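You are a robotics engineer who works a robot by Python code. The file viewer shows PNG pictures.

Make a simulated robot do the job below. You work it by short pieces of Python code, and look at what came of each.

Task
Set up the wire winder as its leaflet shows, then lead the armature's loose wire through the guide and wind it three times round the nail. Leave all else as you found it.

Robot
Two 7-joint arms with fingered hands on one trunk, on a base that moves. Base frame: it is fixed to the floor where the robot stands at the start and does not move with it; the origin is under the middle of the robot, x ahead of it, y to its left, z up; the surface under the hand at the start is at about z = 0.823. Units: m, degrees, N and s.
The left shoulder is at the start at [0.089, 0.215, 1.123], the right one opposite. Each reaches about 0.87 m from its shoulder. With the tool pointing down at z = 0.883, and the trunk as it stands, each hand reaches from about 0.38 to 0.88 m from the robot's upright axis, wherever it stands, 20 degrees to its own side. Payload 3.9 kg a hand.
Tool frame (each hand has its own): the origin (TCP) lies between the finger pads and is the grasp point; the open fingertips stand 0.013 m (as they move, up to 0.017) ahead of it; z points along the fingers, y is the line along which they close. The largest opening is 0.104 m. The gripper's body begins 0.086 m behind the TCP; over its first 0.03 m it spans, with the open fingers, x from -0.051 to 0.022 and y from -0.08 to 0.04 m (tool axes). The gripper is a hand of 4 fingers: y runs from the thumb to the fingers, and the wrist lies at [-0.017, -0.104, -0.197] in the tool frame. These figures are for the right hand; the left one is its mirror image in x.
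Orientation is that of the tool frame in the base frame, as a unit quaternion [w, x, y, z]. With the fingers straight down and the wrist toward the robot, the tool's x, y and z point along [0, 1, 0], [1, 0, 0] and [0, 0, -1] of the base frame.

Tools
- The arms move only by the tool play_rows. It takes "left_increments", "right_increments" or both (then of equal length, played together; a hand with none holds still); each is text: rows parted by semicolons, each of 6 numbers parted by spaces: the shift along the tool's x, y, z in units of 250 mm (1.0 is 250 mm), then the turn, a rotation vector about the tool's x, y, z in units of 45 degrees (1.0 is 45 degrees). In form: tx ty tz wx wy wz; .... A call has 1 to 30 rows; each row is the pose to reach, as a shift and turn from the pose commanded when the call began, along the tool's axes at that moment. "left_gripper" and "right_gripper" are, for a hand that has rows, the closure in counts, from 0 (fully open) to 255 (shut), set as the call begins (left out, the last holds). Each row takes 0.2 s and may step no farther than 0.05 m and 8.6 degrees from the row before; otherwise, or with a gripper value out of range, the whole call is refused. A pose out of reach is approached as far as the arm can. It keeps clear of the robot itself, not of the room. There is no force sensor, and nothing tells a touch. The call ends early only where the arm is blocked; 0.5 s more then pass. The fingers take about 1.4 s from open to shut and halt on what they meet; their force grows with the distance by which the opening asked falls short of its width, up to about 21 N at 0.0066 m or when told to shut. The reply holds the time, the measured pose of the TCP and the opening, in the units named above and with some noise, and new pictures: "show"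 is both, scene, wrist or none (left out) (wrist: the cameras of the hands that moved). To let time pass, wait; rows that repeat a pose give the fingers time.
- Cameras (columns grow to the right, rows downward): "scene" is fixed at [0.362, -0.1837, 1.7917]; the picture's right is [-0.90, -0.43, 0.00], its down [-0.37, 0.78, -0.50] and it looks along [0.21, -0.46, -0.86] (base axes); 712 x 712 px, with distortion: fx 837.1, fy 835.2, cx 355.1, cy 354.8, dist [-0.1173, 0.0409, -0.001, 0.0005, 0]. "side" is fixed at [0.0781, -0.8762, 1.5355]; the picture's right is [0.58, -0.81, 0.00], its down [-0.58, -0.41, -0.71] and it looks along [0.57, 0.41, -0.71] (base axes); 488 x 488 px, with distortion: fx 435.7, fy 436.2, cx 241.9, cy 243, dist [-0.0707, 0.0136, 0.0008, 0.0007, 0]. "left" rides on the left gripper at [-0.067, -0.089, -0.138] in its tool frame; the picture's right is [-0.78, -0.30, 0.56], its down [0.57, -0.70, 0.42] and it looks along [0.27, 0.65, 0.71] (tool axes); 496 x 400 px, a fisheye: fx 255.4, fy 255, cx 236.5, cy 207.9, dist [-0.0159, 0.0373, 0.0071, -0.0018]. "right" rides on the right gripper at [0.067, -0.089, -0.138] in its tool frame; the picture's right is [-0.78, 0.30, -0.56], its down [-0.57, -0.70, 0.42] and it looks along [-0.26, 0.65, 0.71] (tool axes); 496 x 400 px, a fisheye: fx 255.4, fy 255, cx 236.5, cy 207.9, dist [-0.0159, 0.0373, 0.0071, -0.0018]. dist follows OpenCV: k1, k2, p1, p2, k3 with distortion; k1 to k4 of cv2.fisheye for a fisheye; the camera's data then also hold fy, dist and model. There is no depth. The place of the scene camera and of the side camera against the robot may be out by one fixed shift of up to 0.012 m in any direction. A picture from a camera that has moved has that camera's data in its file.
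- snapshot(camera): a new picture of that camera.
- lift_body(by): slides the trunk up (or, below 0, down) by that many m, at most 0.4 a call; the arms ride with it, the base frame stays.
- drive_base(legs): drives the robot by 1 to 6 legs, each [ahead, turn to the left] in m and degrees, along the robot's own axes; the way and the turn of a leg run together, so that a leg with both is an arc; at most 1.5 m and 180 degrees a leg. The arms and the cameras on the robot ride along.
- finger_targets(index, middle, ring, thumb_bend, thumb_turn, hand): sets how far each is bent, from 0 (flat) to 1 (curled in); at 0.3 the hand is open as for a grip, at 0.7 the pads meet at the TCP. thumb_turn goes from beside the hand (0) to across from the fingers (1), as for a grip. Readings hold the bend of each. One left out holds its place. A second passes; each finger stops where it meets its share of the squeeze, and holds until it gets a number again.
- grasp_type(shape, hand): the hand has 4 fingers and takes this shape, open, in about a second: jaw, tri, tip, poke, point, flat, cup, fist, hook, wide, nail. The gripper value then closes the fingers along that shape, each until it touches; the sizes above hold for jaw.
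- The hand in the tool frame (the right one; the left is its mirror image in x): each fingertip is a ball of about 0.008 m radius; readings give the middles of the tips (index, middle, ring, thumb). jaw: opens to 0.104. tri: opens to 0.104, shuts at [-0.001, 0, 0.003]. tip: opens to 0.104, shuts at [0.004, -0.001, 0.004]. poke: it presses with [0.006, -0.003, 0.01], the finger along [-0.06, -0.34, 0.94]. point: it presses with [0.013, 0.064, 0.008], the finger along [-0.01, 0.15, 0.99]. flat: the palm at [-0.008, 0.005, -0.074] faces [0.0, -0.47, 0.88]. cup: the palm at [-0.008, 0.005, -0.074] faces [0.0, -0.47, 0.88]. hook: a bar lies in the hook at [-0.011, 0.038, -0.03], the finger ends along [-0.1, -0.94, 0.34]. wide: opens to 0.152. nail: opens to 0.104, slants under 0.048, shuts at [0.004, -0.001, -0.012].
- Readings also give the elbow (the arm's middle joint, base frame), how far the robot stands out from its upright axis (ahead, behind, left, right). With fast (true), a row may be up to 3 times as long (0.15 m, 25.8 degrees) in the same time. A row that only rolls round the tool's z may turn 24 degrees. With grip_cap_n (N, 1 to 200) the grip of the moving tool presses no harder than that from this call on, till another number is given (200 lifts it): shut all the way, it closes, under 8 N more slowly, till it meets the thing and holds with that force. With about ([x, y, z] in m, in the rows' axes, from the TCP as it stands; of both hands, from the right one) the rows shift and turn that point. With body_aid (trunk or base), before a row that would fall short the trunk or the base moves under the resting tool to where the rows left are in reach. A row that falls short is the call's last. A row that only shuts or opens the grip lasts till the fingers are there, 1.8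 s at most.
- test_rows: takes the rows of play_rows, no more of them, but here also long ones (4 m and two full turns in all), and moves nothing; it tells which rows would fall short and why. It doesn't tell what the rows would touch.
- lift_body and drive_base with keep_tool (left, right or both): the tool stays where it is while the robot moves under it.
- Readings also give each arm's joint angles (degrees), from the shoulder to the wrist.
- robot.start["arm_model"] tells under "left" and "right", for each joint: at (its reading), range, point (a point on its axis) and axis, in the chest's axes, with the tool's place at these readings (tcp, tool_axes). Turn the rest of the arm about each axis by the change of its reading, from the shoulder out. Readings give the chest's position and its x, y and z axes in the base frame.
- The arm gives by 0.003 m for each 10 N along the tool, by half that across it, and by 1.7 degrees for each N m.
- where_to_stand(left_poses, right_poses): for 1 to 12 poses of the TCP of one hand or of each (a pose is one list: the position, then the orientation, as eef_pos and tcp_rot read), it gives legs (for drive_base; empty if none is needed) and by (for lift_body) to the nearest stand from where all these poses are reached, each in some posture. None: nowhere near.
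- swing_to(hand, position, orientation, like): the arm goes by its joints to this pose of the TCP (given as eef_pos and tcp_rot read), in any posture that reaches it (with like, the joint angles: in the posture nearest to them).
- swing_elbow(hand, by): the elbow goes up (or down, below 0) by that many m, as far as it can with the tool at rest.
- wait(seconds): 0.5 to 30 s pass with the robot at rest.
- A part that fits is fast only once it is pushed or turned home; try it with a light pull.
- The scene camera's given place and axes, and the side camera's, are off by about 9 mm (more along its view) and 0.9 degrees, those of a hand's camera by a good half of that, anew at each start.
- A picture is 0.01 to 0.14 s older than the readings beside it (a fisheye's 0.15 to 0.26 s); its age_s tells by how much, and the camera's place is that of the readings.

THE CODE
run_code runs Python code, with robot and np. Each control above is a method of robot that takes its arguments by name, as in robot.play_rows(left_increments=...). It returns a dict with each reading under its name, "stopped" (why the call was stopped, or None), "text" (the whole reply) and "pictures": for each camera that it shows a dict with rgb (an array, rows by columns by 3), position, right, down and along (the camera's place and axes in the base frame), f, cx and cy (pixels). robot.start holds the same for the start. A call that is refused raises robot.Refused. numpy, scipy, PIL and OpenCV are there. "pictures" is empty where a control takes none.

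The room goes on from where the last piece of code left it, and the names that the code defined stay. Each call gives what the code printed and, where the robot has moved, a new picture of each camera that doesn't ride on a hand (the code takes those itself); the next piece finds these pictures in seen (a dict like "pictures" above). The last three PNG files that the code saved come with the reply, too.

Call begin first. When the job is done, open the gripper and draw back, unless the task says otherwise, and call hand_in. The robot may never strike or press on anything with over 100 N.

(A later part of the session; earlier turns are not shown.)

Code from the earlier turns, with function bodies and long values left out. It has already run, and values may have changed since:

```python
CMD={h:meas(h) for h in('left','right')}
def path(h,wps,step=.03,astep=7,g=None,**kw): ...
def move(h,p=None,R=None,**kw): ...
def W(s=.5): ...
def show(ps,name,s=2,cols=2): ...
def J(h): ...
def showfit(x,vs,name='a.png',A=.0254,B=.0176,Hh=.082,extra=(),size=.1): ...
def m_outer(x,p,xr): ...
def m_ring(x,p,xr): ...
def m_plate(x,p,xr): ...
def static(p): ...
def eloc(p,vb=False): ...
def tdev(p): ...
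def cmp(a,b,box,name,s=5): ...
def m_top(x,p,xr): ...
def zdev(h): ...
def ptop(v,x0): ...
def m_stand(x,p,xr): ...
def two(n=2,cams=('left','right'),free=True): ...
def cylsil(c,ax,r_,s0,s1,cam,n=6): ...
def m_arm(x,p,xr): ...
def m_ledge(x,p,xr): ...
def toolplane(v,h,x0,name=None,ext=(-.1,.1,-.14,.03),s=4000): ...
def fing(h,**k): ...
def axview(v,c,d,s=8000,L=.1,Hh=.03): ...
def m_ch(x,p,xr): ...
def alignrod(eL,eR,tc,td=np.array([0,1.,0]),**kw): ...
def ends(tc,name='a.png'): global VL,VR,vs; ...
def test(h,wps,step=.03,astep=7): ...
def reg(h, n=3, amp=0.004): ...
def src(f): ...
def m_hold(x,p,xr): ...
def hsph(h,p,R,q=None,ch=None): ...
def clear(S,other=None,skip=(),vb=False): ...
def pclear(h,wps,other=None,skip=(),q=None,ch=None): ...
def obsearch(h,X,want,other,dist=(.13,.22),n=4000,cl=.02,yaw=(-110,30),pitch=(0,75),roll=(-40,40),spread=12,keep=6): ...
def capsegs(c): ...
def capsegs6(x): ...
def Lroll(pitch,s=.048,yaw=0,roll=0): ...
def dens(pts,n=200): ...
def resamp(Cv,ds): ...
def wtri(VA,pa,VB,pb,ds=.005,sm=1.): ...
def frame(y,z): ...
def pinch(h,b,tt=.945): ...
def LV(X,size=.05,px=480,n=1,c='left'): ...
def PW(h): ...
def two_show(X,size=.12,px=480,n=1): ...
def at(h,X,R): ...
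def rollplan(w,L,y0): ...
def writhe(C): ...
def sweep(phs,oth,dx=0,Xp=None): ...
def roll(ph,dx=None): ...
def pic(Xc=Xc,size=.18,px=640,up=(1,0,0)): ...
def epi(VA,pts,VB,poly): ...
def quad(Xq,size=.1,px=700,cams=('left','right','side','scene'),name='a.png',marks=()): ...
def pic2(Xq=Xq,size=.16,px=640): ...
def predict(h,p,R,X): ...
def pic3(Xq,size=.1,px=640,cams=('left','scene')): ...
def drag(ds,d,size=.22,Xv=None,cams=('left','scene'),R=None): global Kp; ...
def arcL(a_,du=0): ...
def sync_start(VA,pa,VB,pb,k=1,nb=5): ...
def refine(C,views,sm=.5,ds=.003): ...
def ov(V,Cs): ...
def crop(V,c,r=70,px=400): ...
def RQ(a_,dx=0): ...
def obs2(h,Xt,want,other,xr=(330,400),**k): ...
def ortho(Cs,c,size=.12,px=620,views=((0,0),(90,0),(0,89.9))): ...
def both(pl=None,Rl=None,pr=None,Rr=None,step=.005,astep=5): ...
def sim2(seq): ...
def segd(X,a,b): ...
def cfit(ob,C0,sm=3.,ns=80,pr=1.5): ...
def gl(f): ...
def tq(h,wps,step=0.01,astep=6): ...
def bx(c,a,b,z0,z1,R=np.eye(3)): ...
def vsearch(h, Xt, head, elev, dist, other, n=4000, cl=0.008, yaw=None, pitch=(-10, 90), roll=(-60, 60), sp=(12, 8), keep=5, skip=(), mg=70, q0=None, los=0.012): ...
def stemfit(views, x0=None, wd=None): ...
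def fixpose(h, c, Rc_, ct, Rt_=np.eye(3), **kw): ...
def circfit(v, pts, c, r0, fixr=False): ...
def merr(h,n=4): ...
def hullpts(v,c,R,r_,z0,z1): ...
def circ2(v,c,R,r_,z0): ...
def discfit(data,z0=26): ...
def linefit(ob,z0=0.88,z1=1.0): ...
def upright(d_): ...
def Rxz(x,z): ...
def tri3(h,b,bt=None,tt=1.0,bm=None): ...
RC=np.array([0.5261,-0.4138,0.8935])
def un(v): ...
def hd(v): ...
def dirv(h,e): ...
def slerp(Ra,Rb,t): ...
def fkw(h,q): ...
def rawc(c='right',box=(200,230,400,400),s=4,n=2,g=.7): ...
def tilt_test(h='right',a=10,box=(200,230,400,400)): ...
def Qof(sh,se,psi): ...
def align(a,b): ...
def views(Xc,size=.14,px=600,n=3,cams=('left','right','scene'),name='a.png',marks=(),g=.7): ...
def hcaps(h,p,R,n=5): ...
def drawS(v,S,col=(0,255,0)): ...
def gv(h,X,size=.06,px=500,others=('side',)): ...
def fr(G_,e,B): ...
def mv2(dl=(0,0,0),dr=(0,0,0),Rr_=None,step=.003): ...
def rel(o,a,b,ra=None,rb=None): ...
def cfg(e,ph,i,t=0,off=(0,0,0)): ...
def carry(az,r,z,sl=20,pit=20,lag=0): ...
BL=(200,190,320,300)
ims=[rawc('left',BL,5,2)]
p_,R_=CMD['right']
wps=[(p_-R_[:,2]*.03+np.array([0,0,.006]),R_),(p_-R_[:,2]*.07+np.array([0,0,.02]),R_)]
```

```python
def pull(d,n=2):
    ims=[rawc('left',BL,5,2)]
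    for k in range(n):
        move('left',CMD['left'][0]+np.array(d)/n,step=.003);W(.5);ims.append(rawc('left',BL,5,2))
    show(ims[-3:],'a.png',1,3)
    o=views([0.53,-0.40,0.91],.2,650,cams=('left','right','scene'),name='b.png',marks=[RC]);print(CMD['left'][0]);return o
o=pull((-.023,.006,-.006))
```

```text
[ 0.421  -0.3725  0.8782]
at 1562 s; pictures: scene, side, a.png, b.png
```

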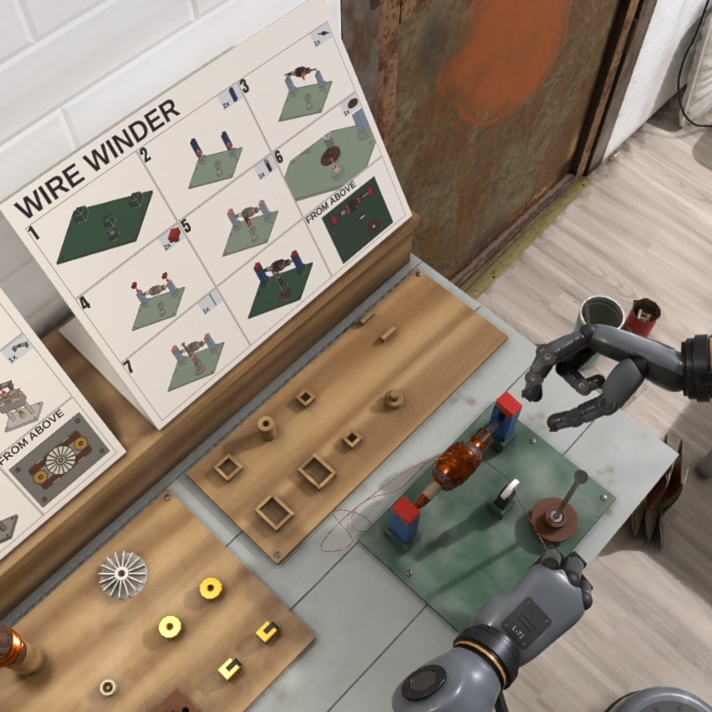

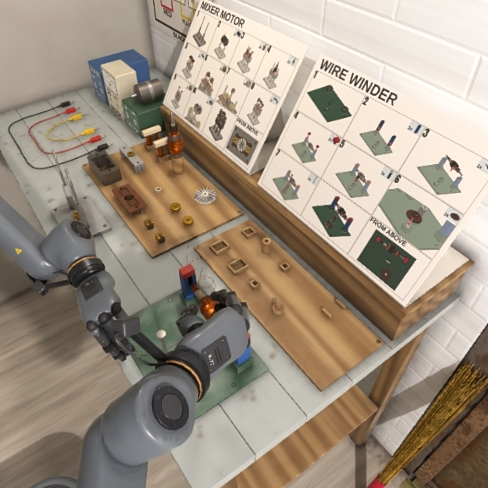

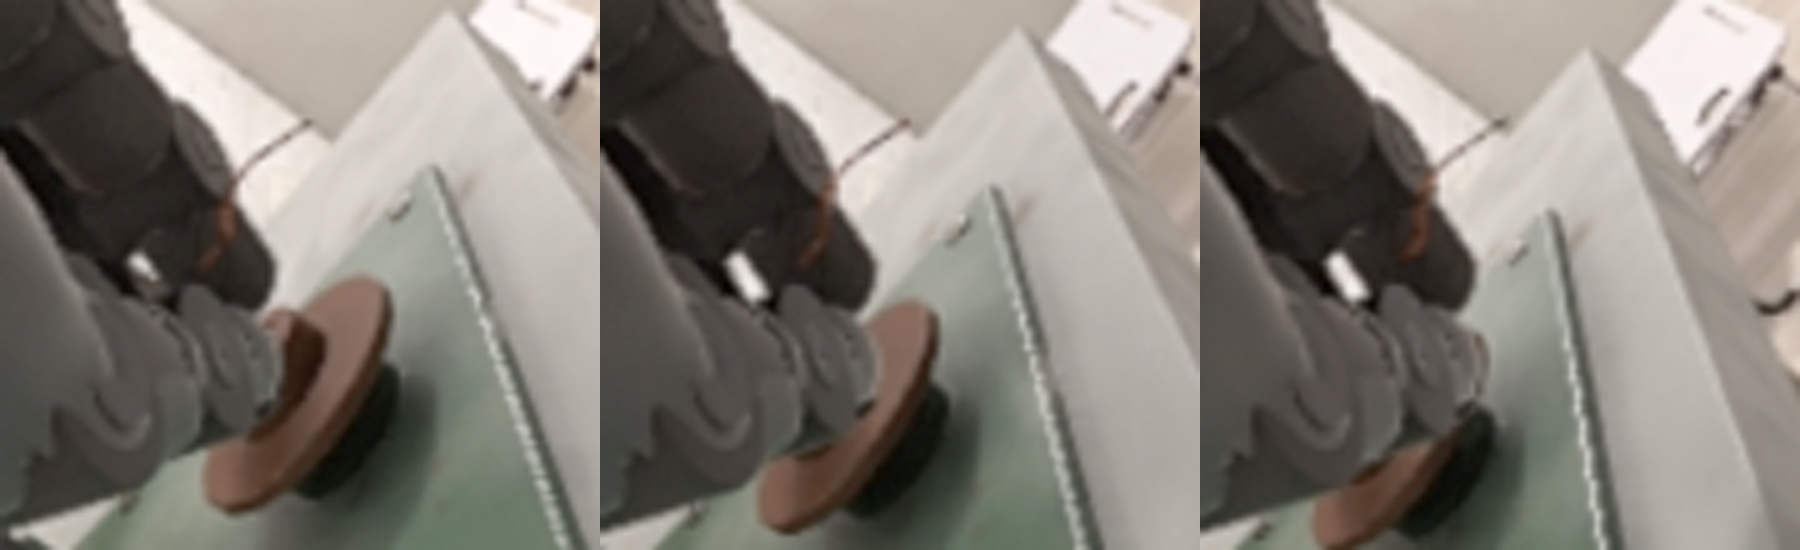

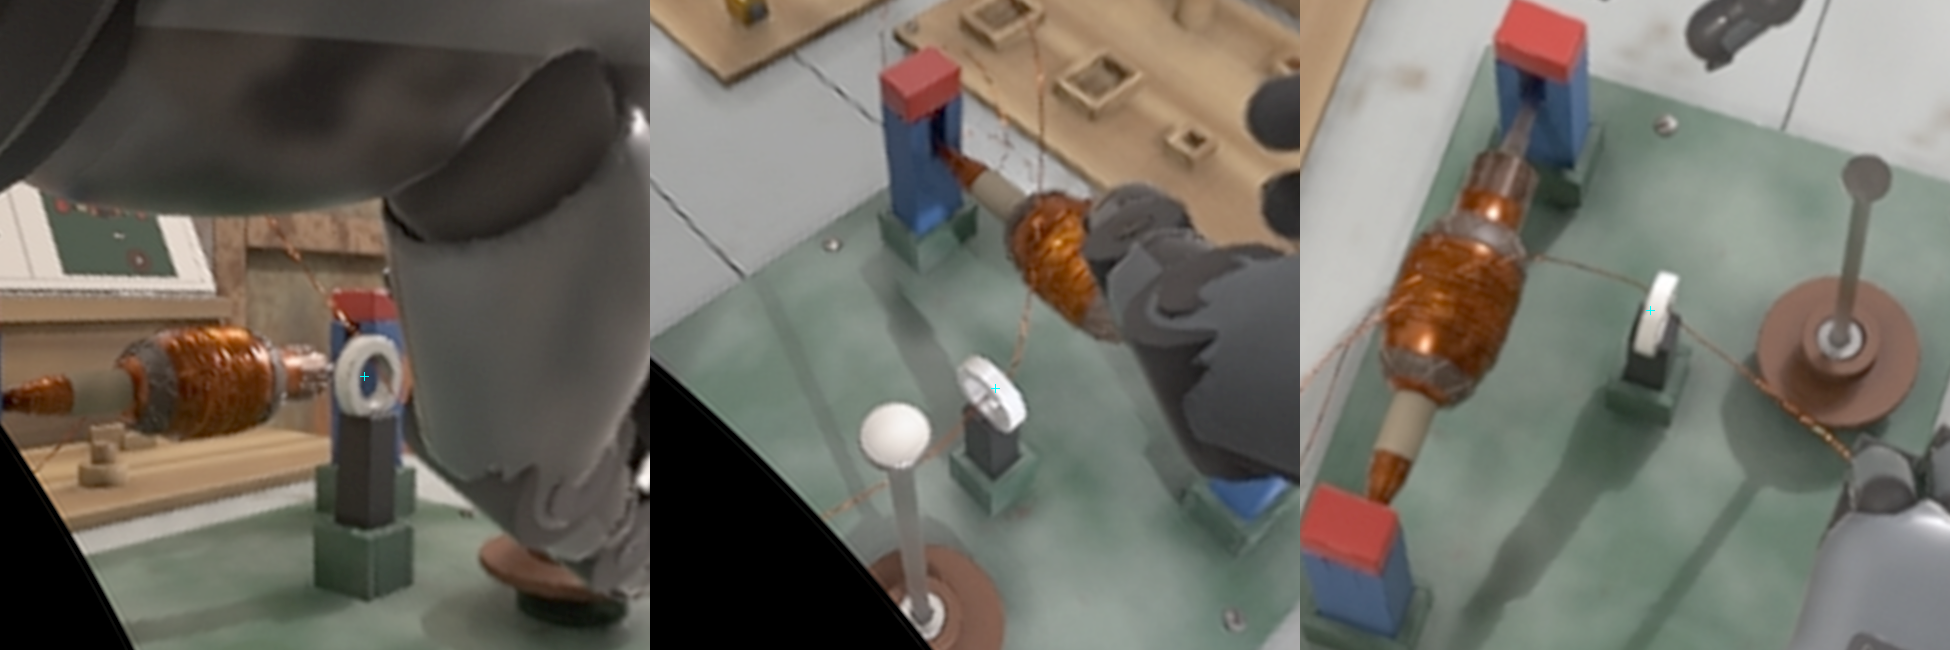

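```python
o=pull((-.019,.005,-.004))
o2=views([0.60,-0.35,0.93],.3,650,cams=('right','scene','side'),name='c.png')
```

```text
[ 0.402  -0.3675  0.8742]
at 1565 s; pictures: scene, side, a.png, b.png, c.png
```

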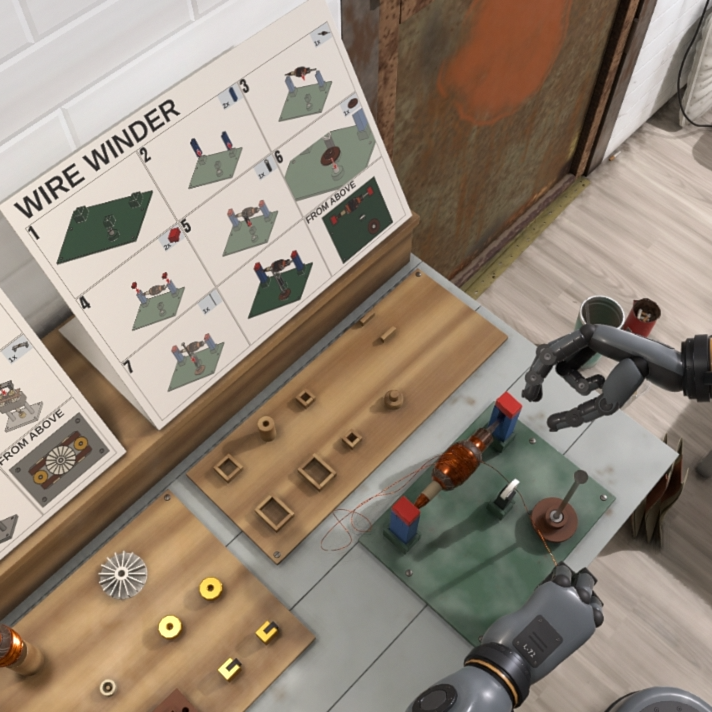

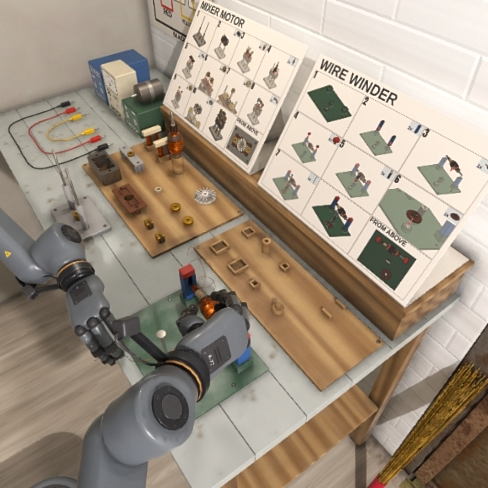

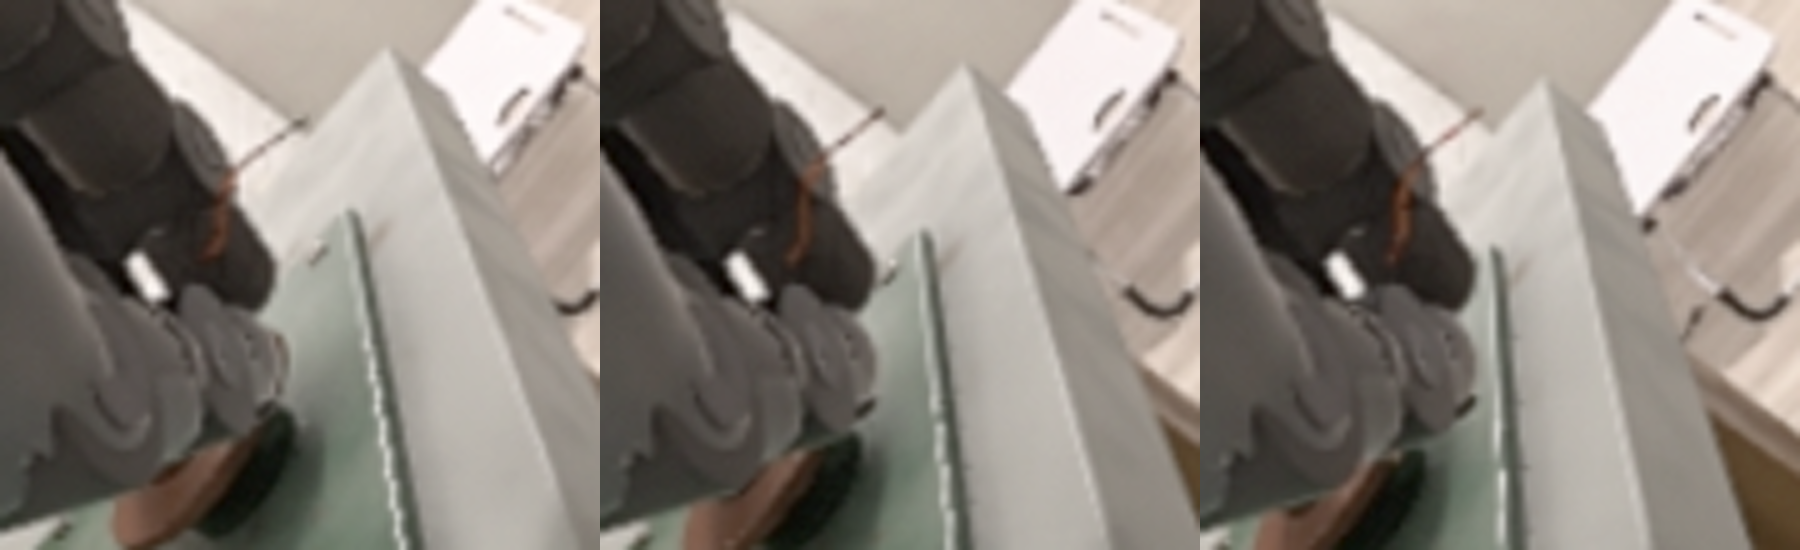

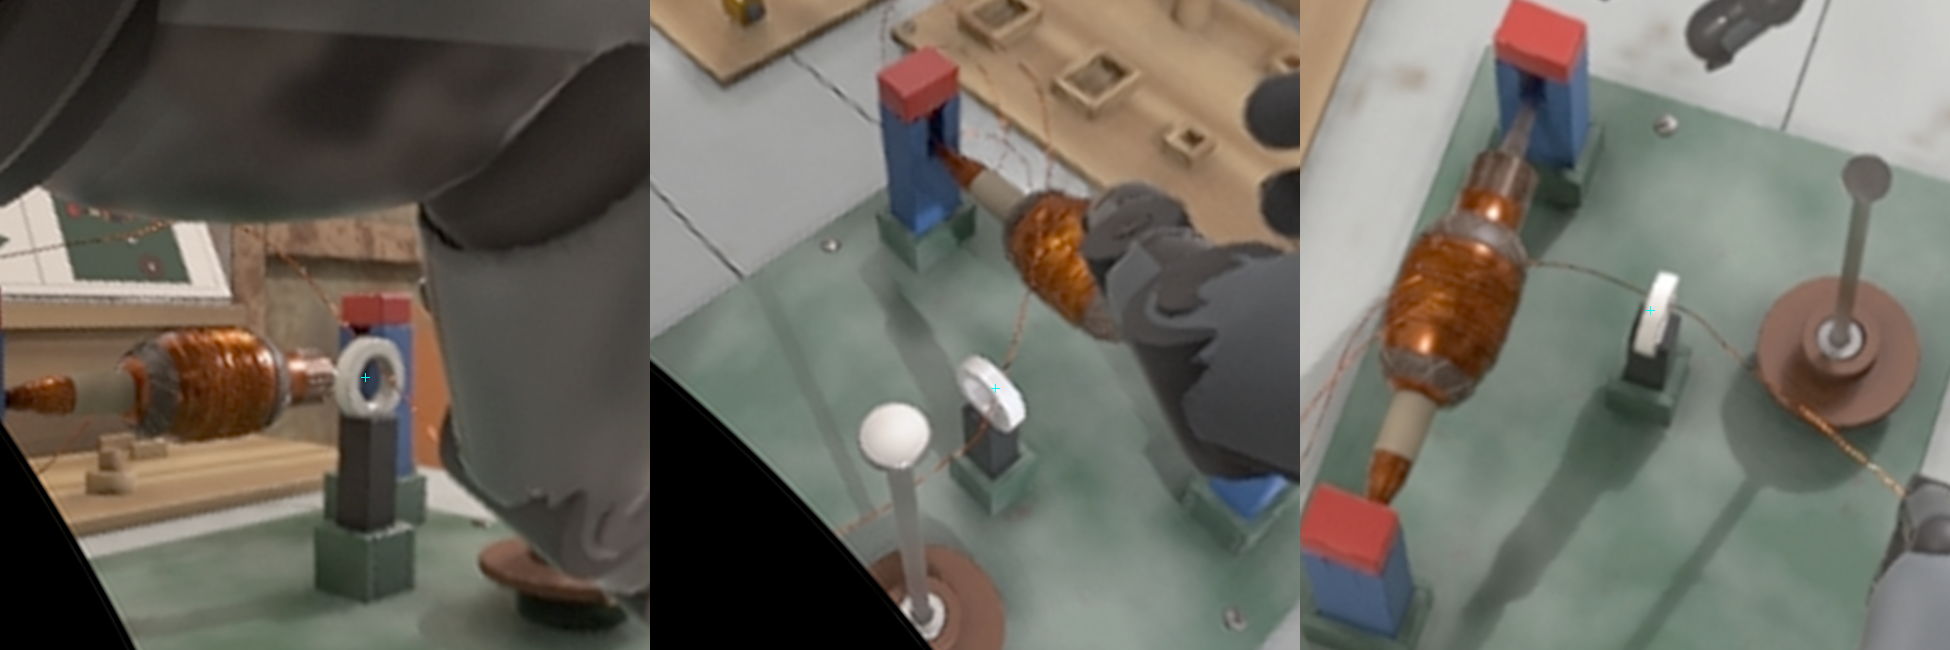

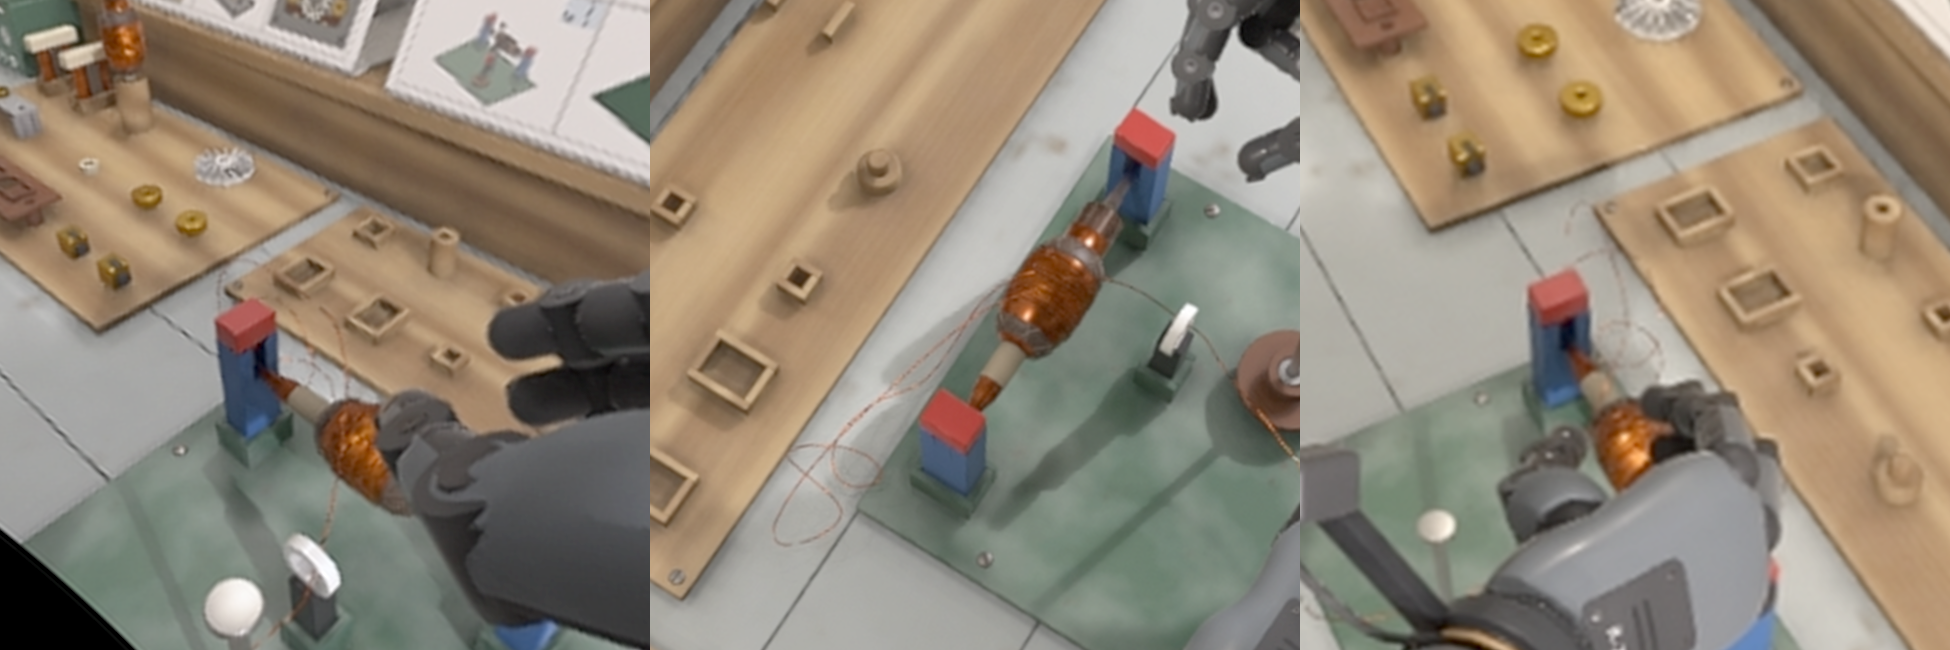

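```python
o=pull((-.023,.006,-.002))
o2=views([0.60,-0.35,0.93],.3,650,cams=('right','scene','side'),name='c.png')
```

```text
[ 0.379  -0.3615  0.8722]
at 1568 s; pictures: scene, side, a.png, b.png, c.png
```

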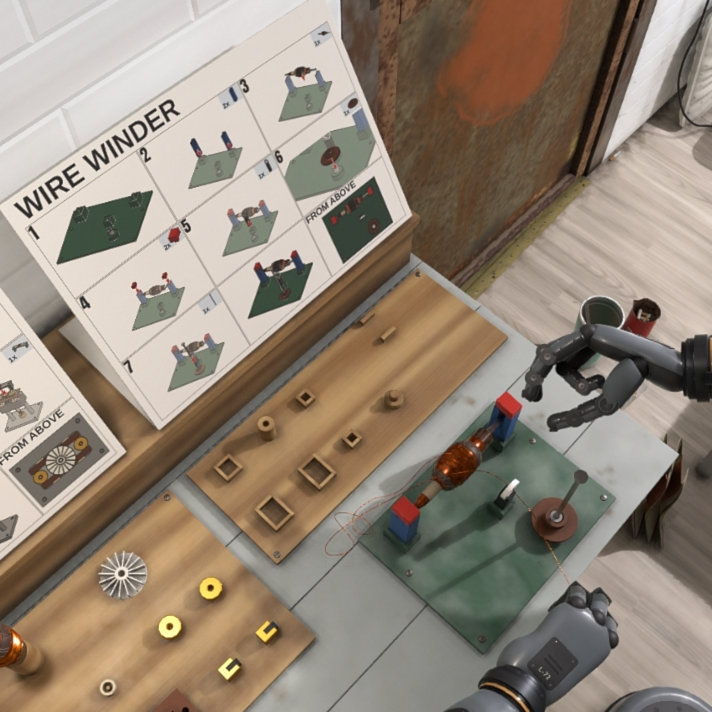

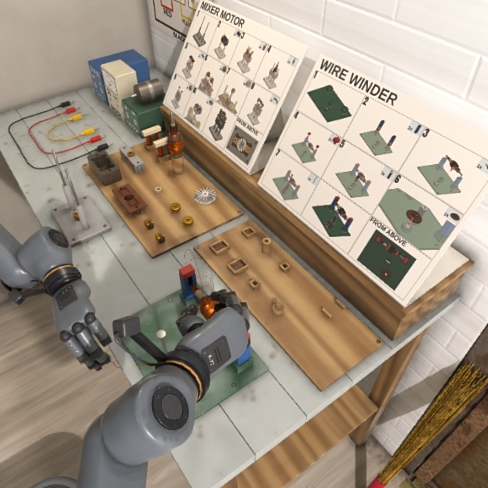

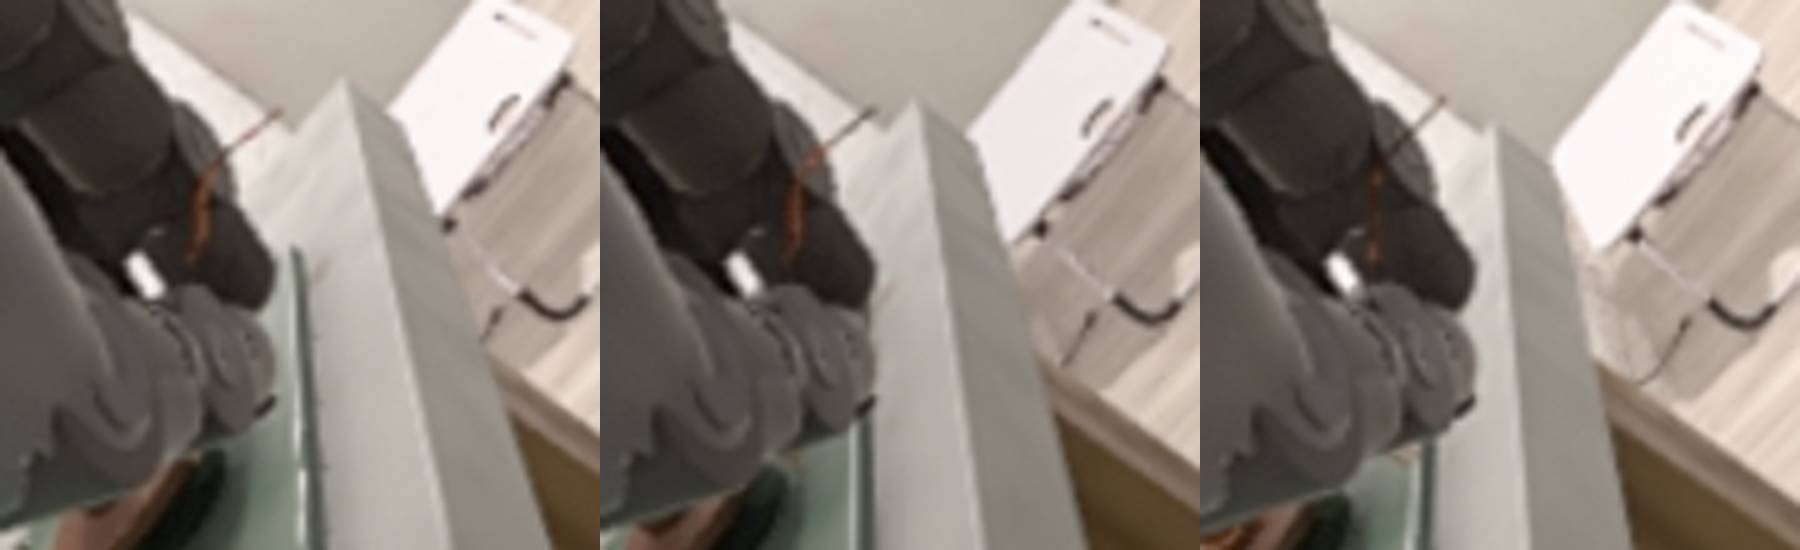

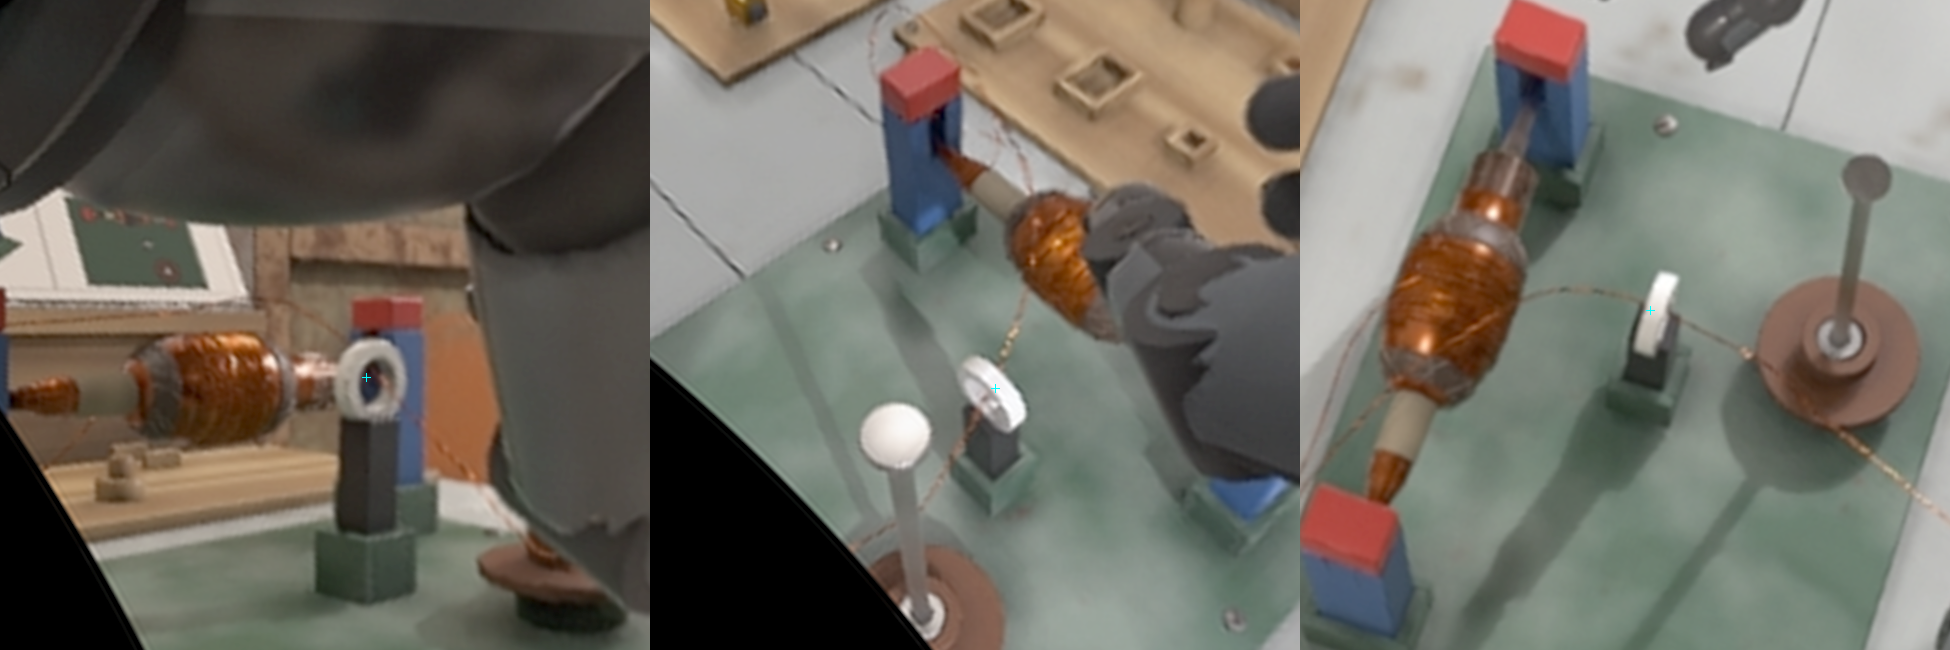

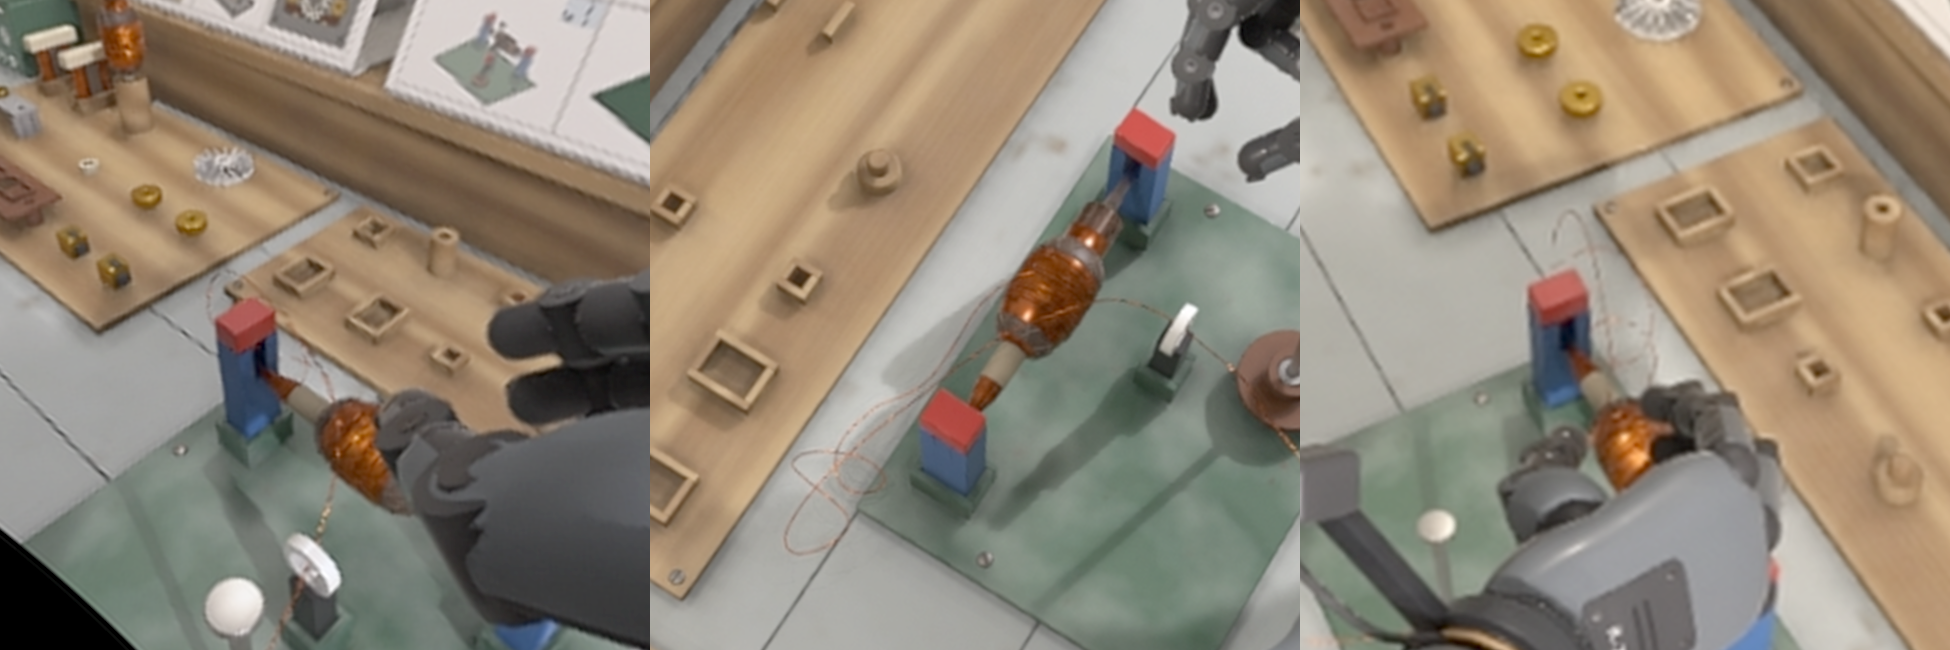

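```python
o=pull((-.019,.005,.002))
o2=views([0.60,-0.33,0.91],.2,650,cams=('right','scene','side'),name='c.png')
```

```text
[ 0.36   -0.3565  0.8742]
at 1572 s; pictures: scene, side, a.png, b.png, c.png
```

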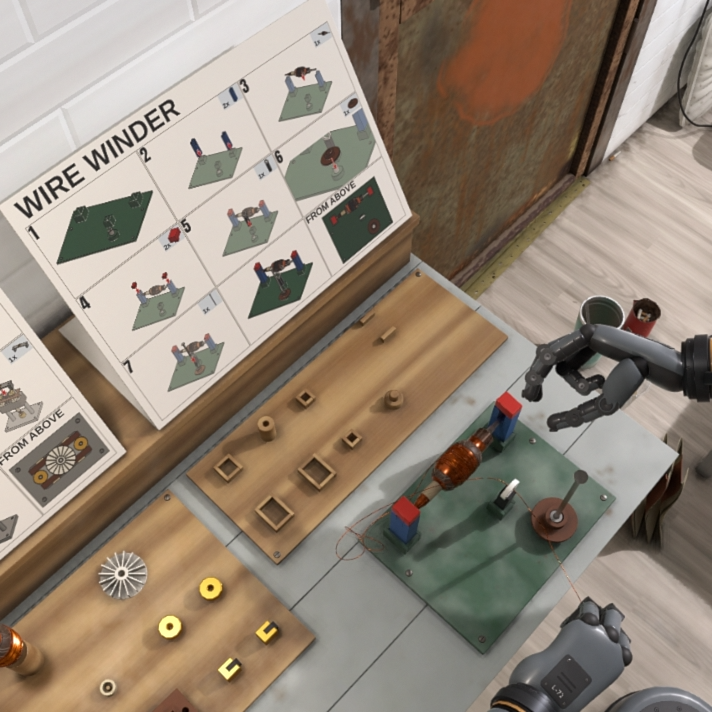

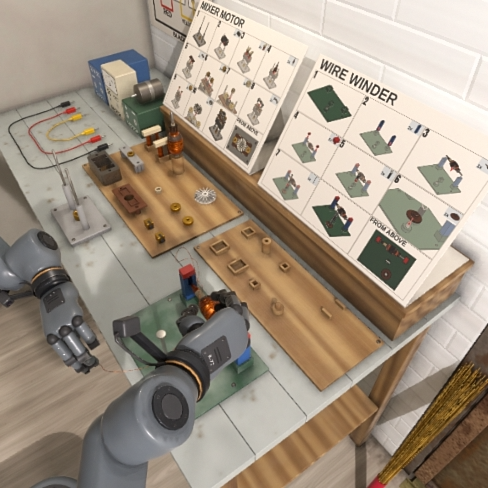

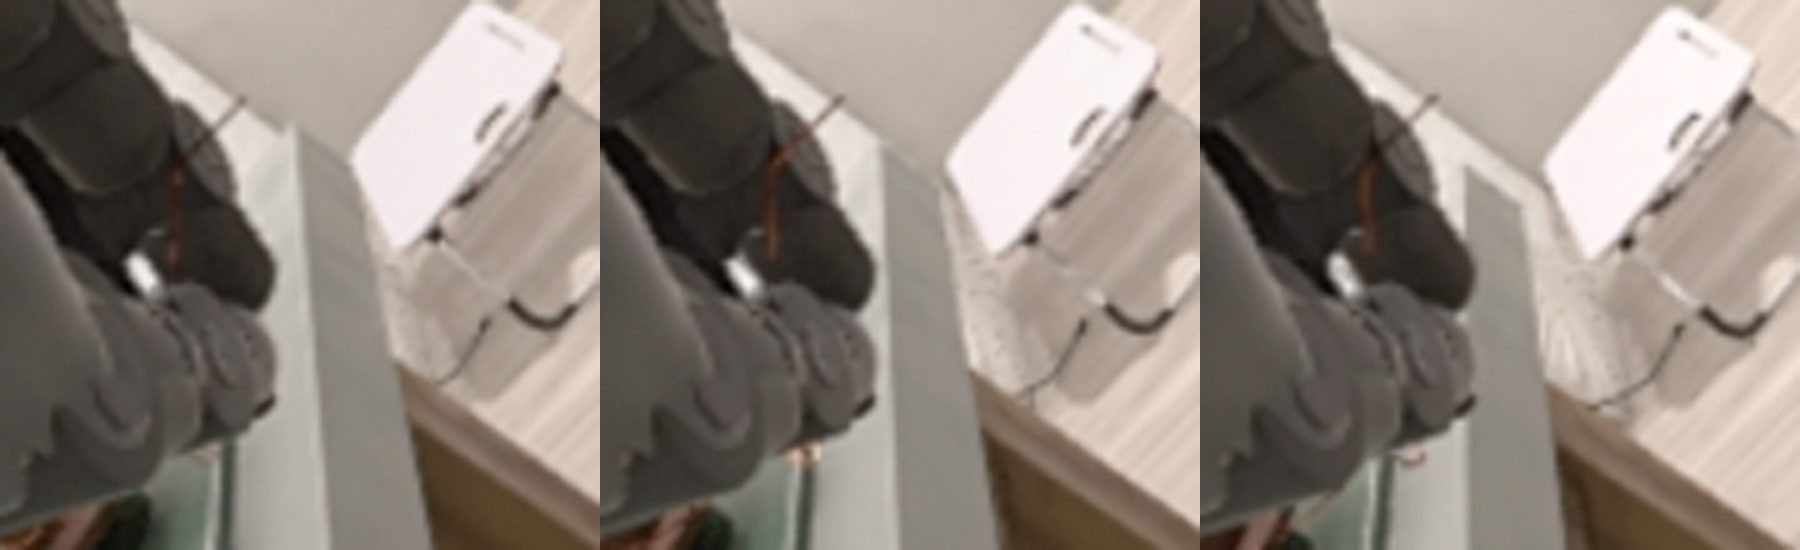

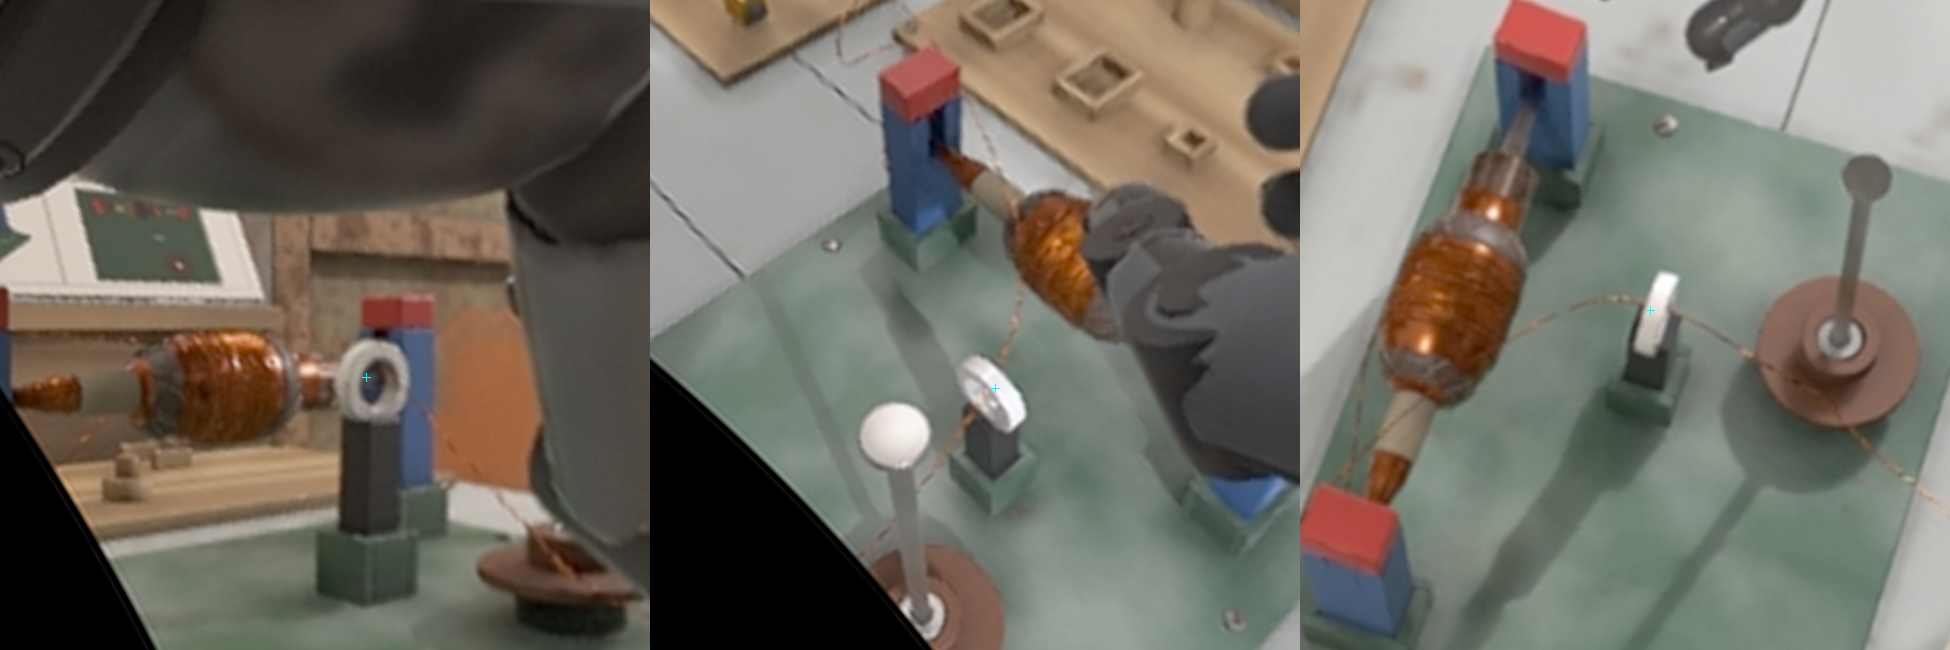

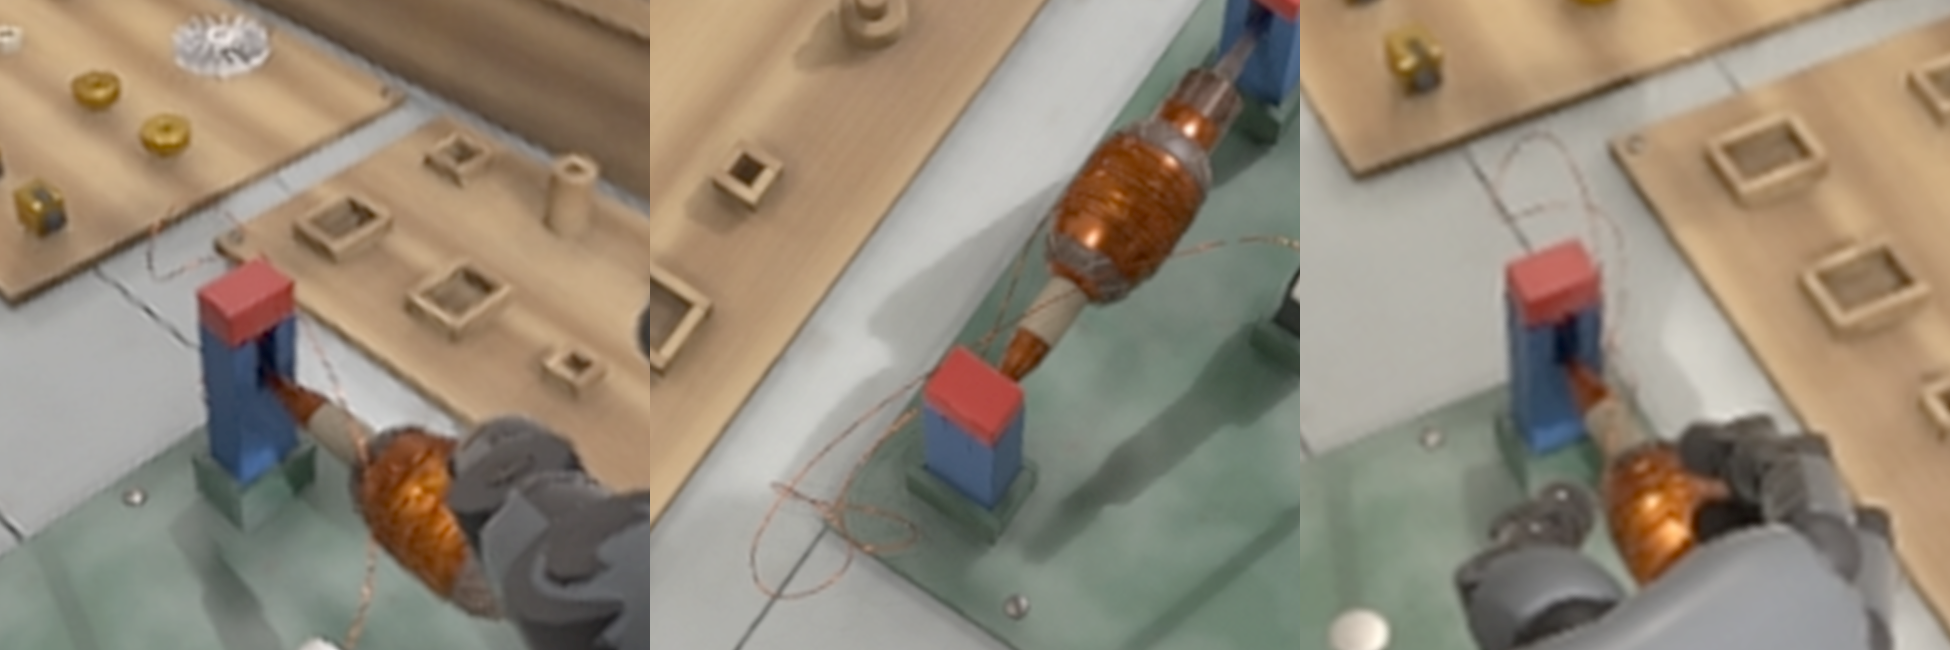

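```python
o=pull((-.0175,.004,.002))
o2=views([0.60,-0.33,0.91],.2,650,cams=('right','scene','side'),name='c.png')
```

```text
[ 0.3425 -0.3525  0.8762]
at 1575 s; pictures: scene, side, a.png, b.png, c.png
```

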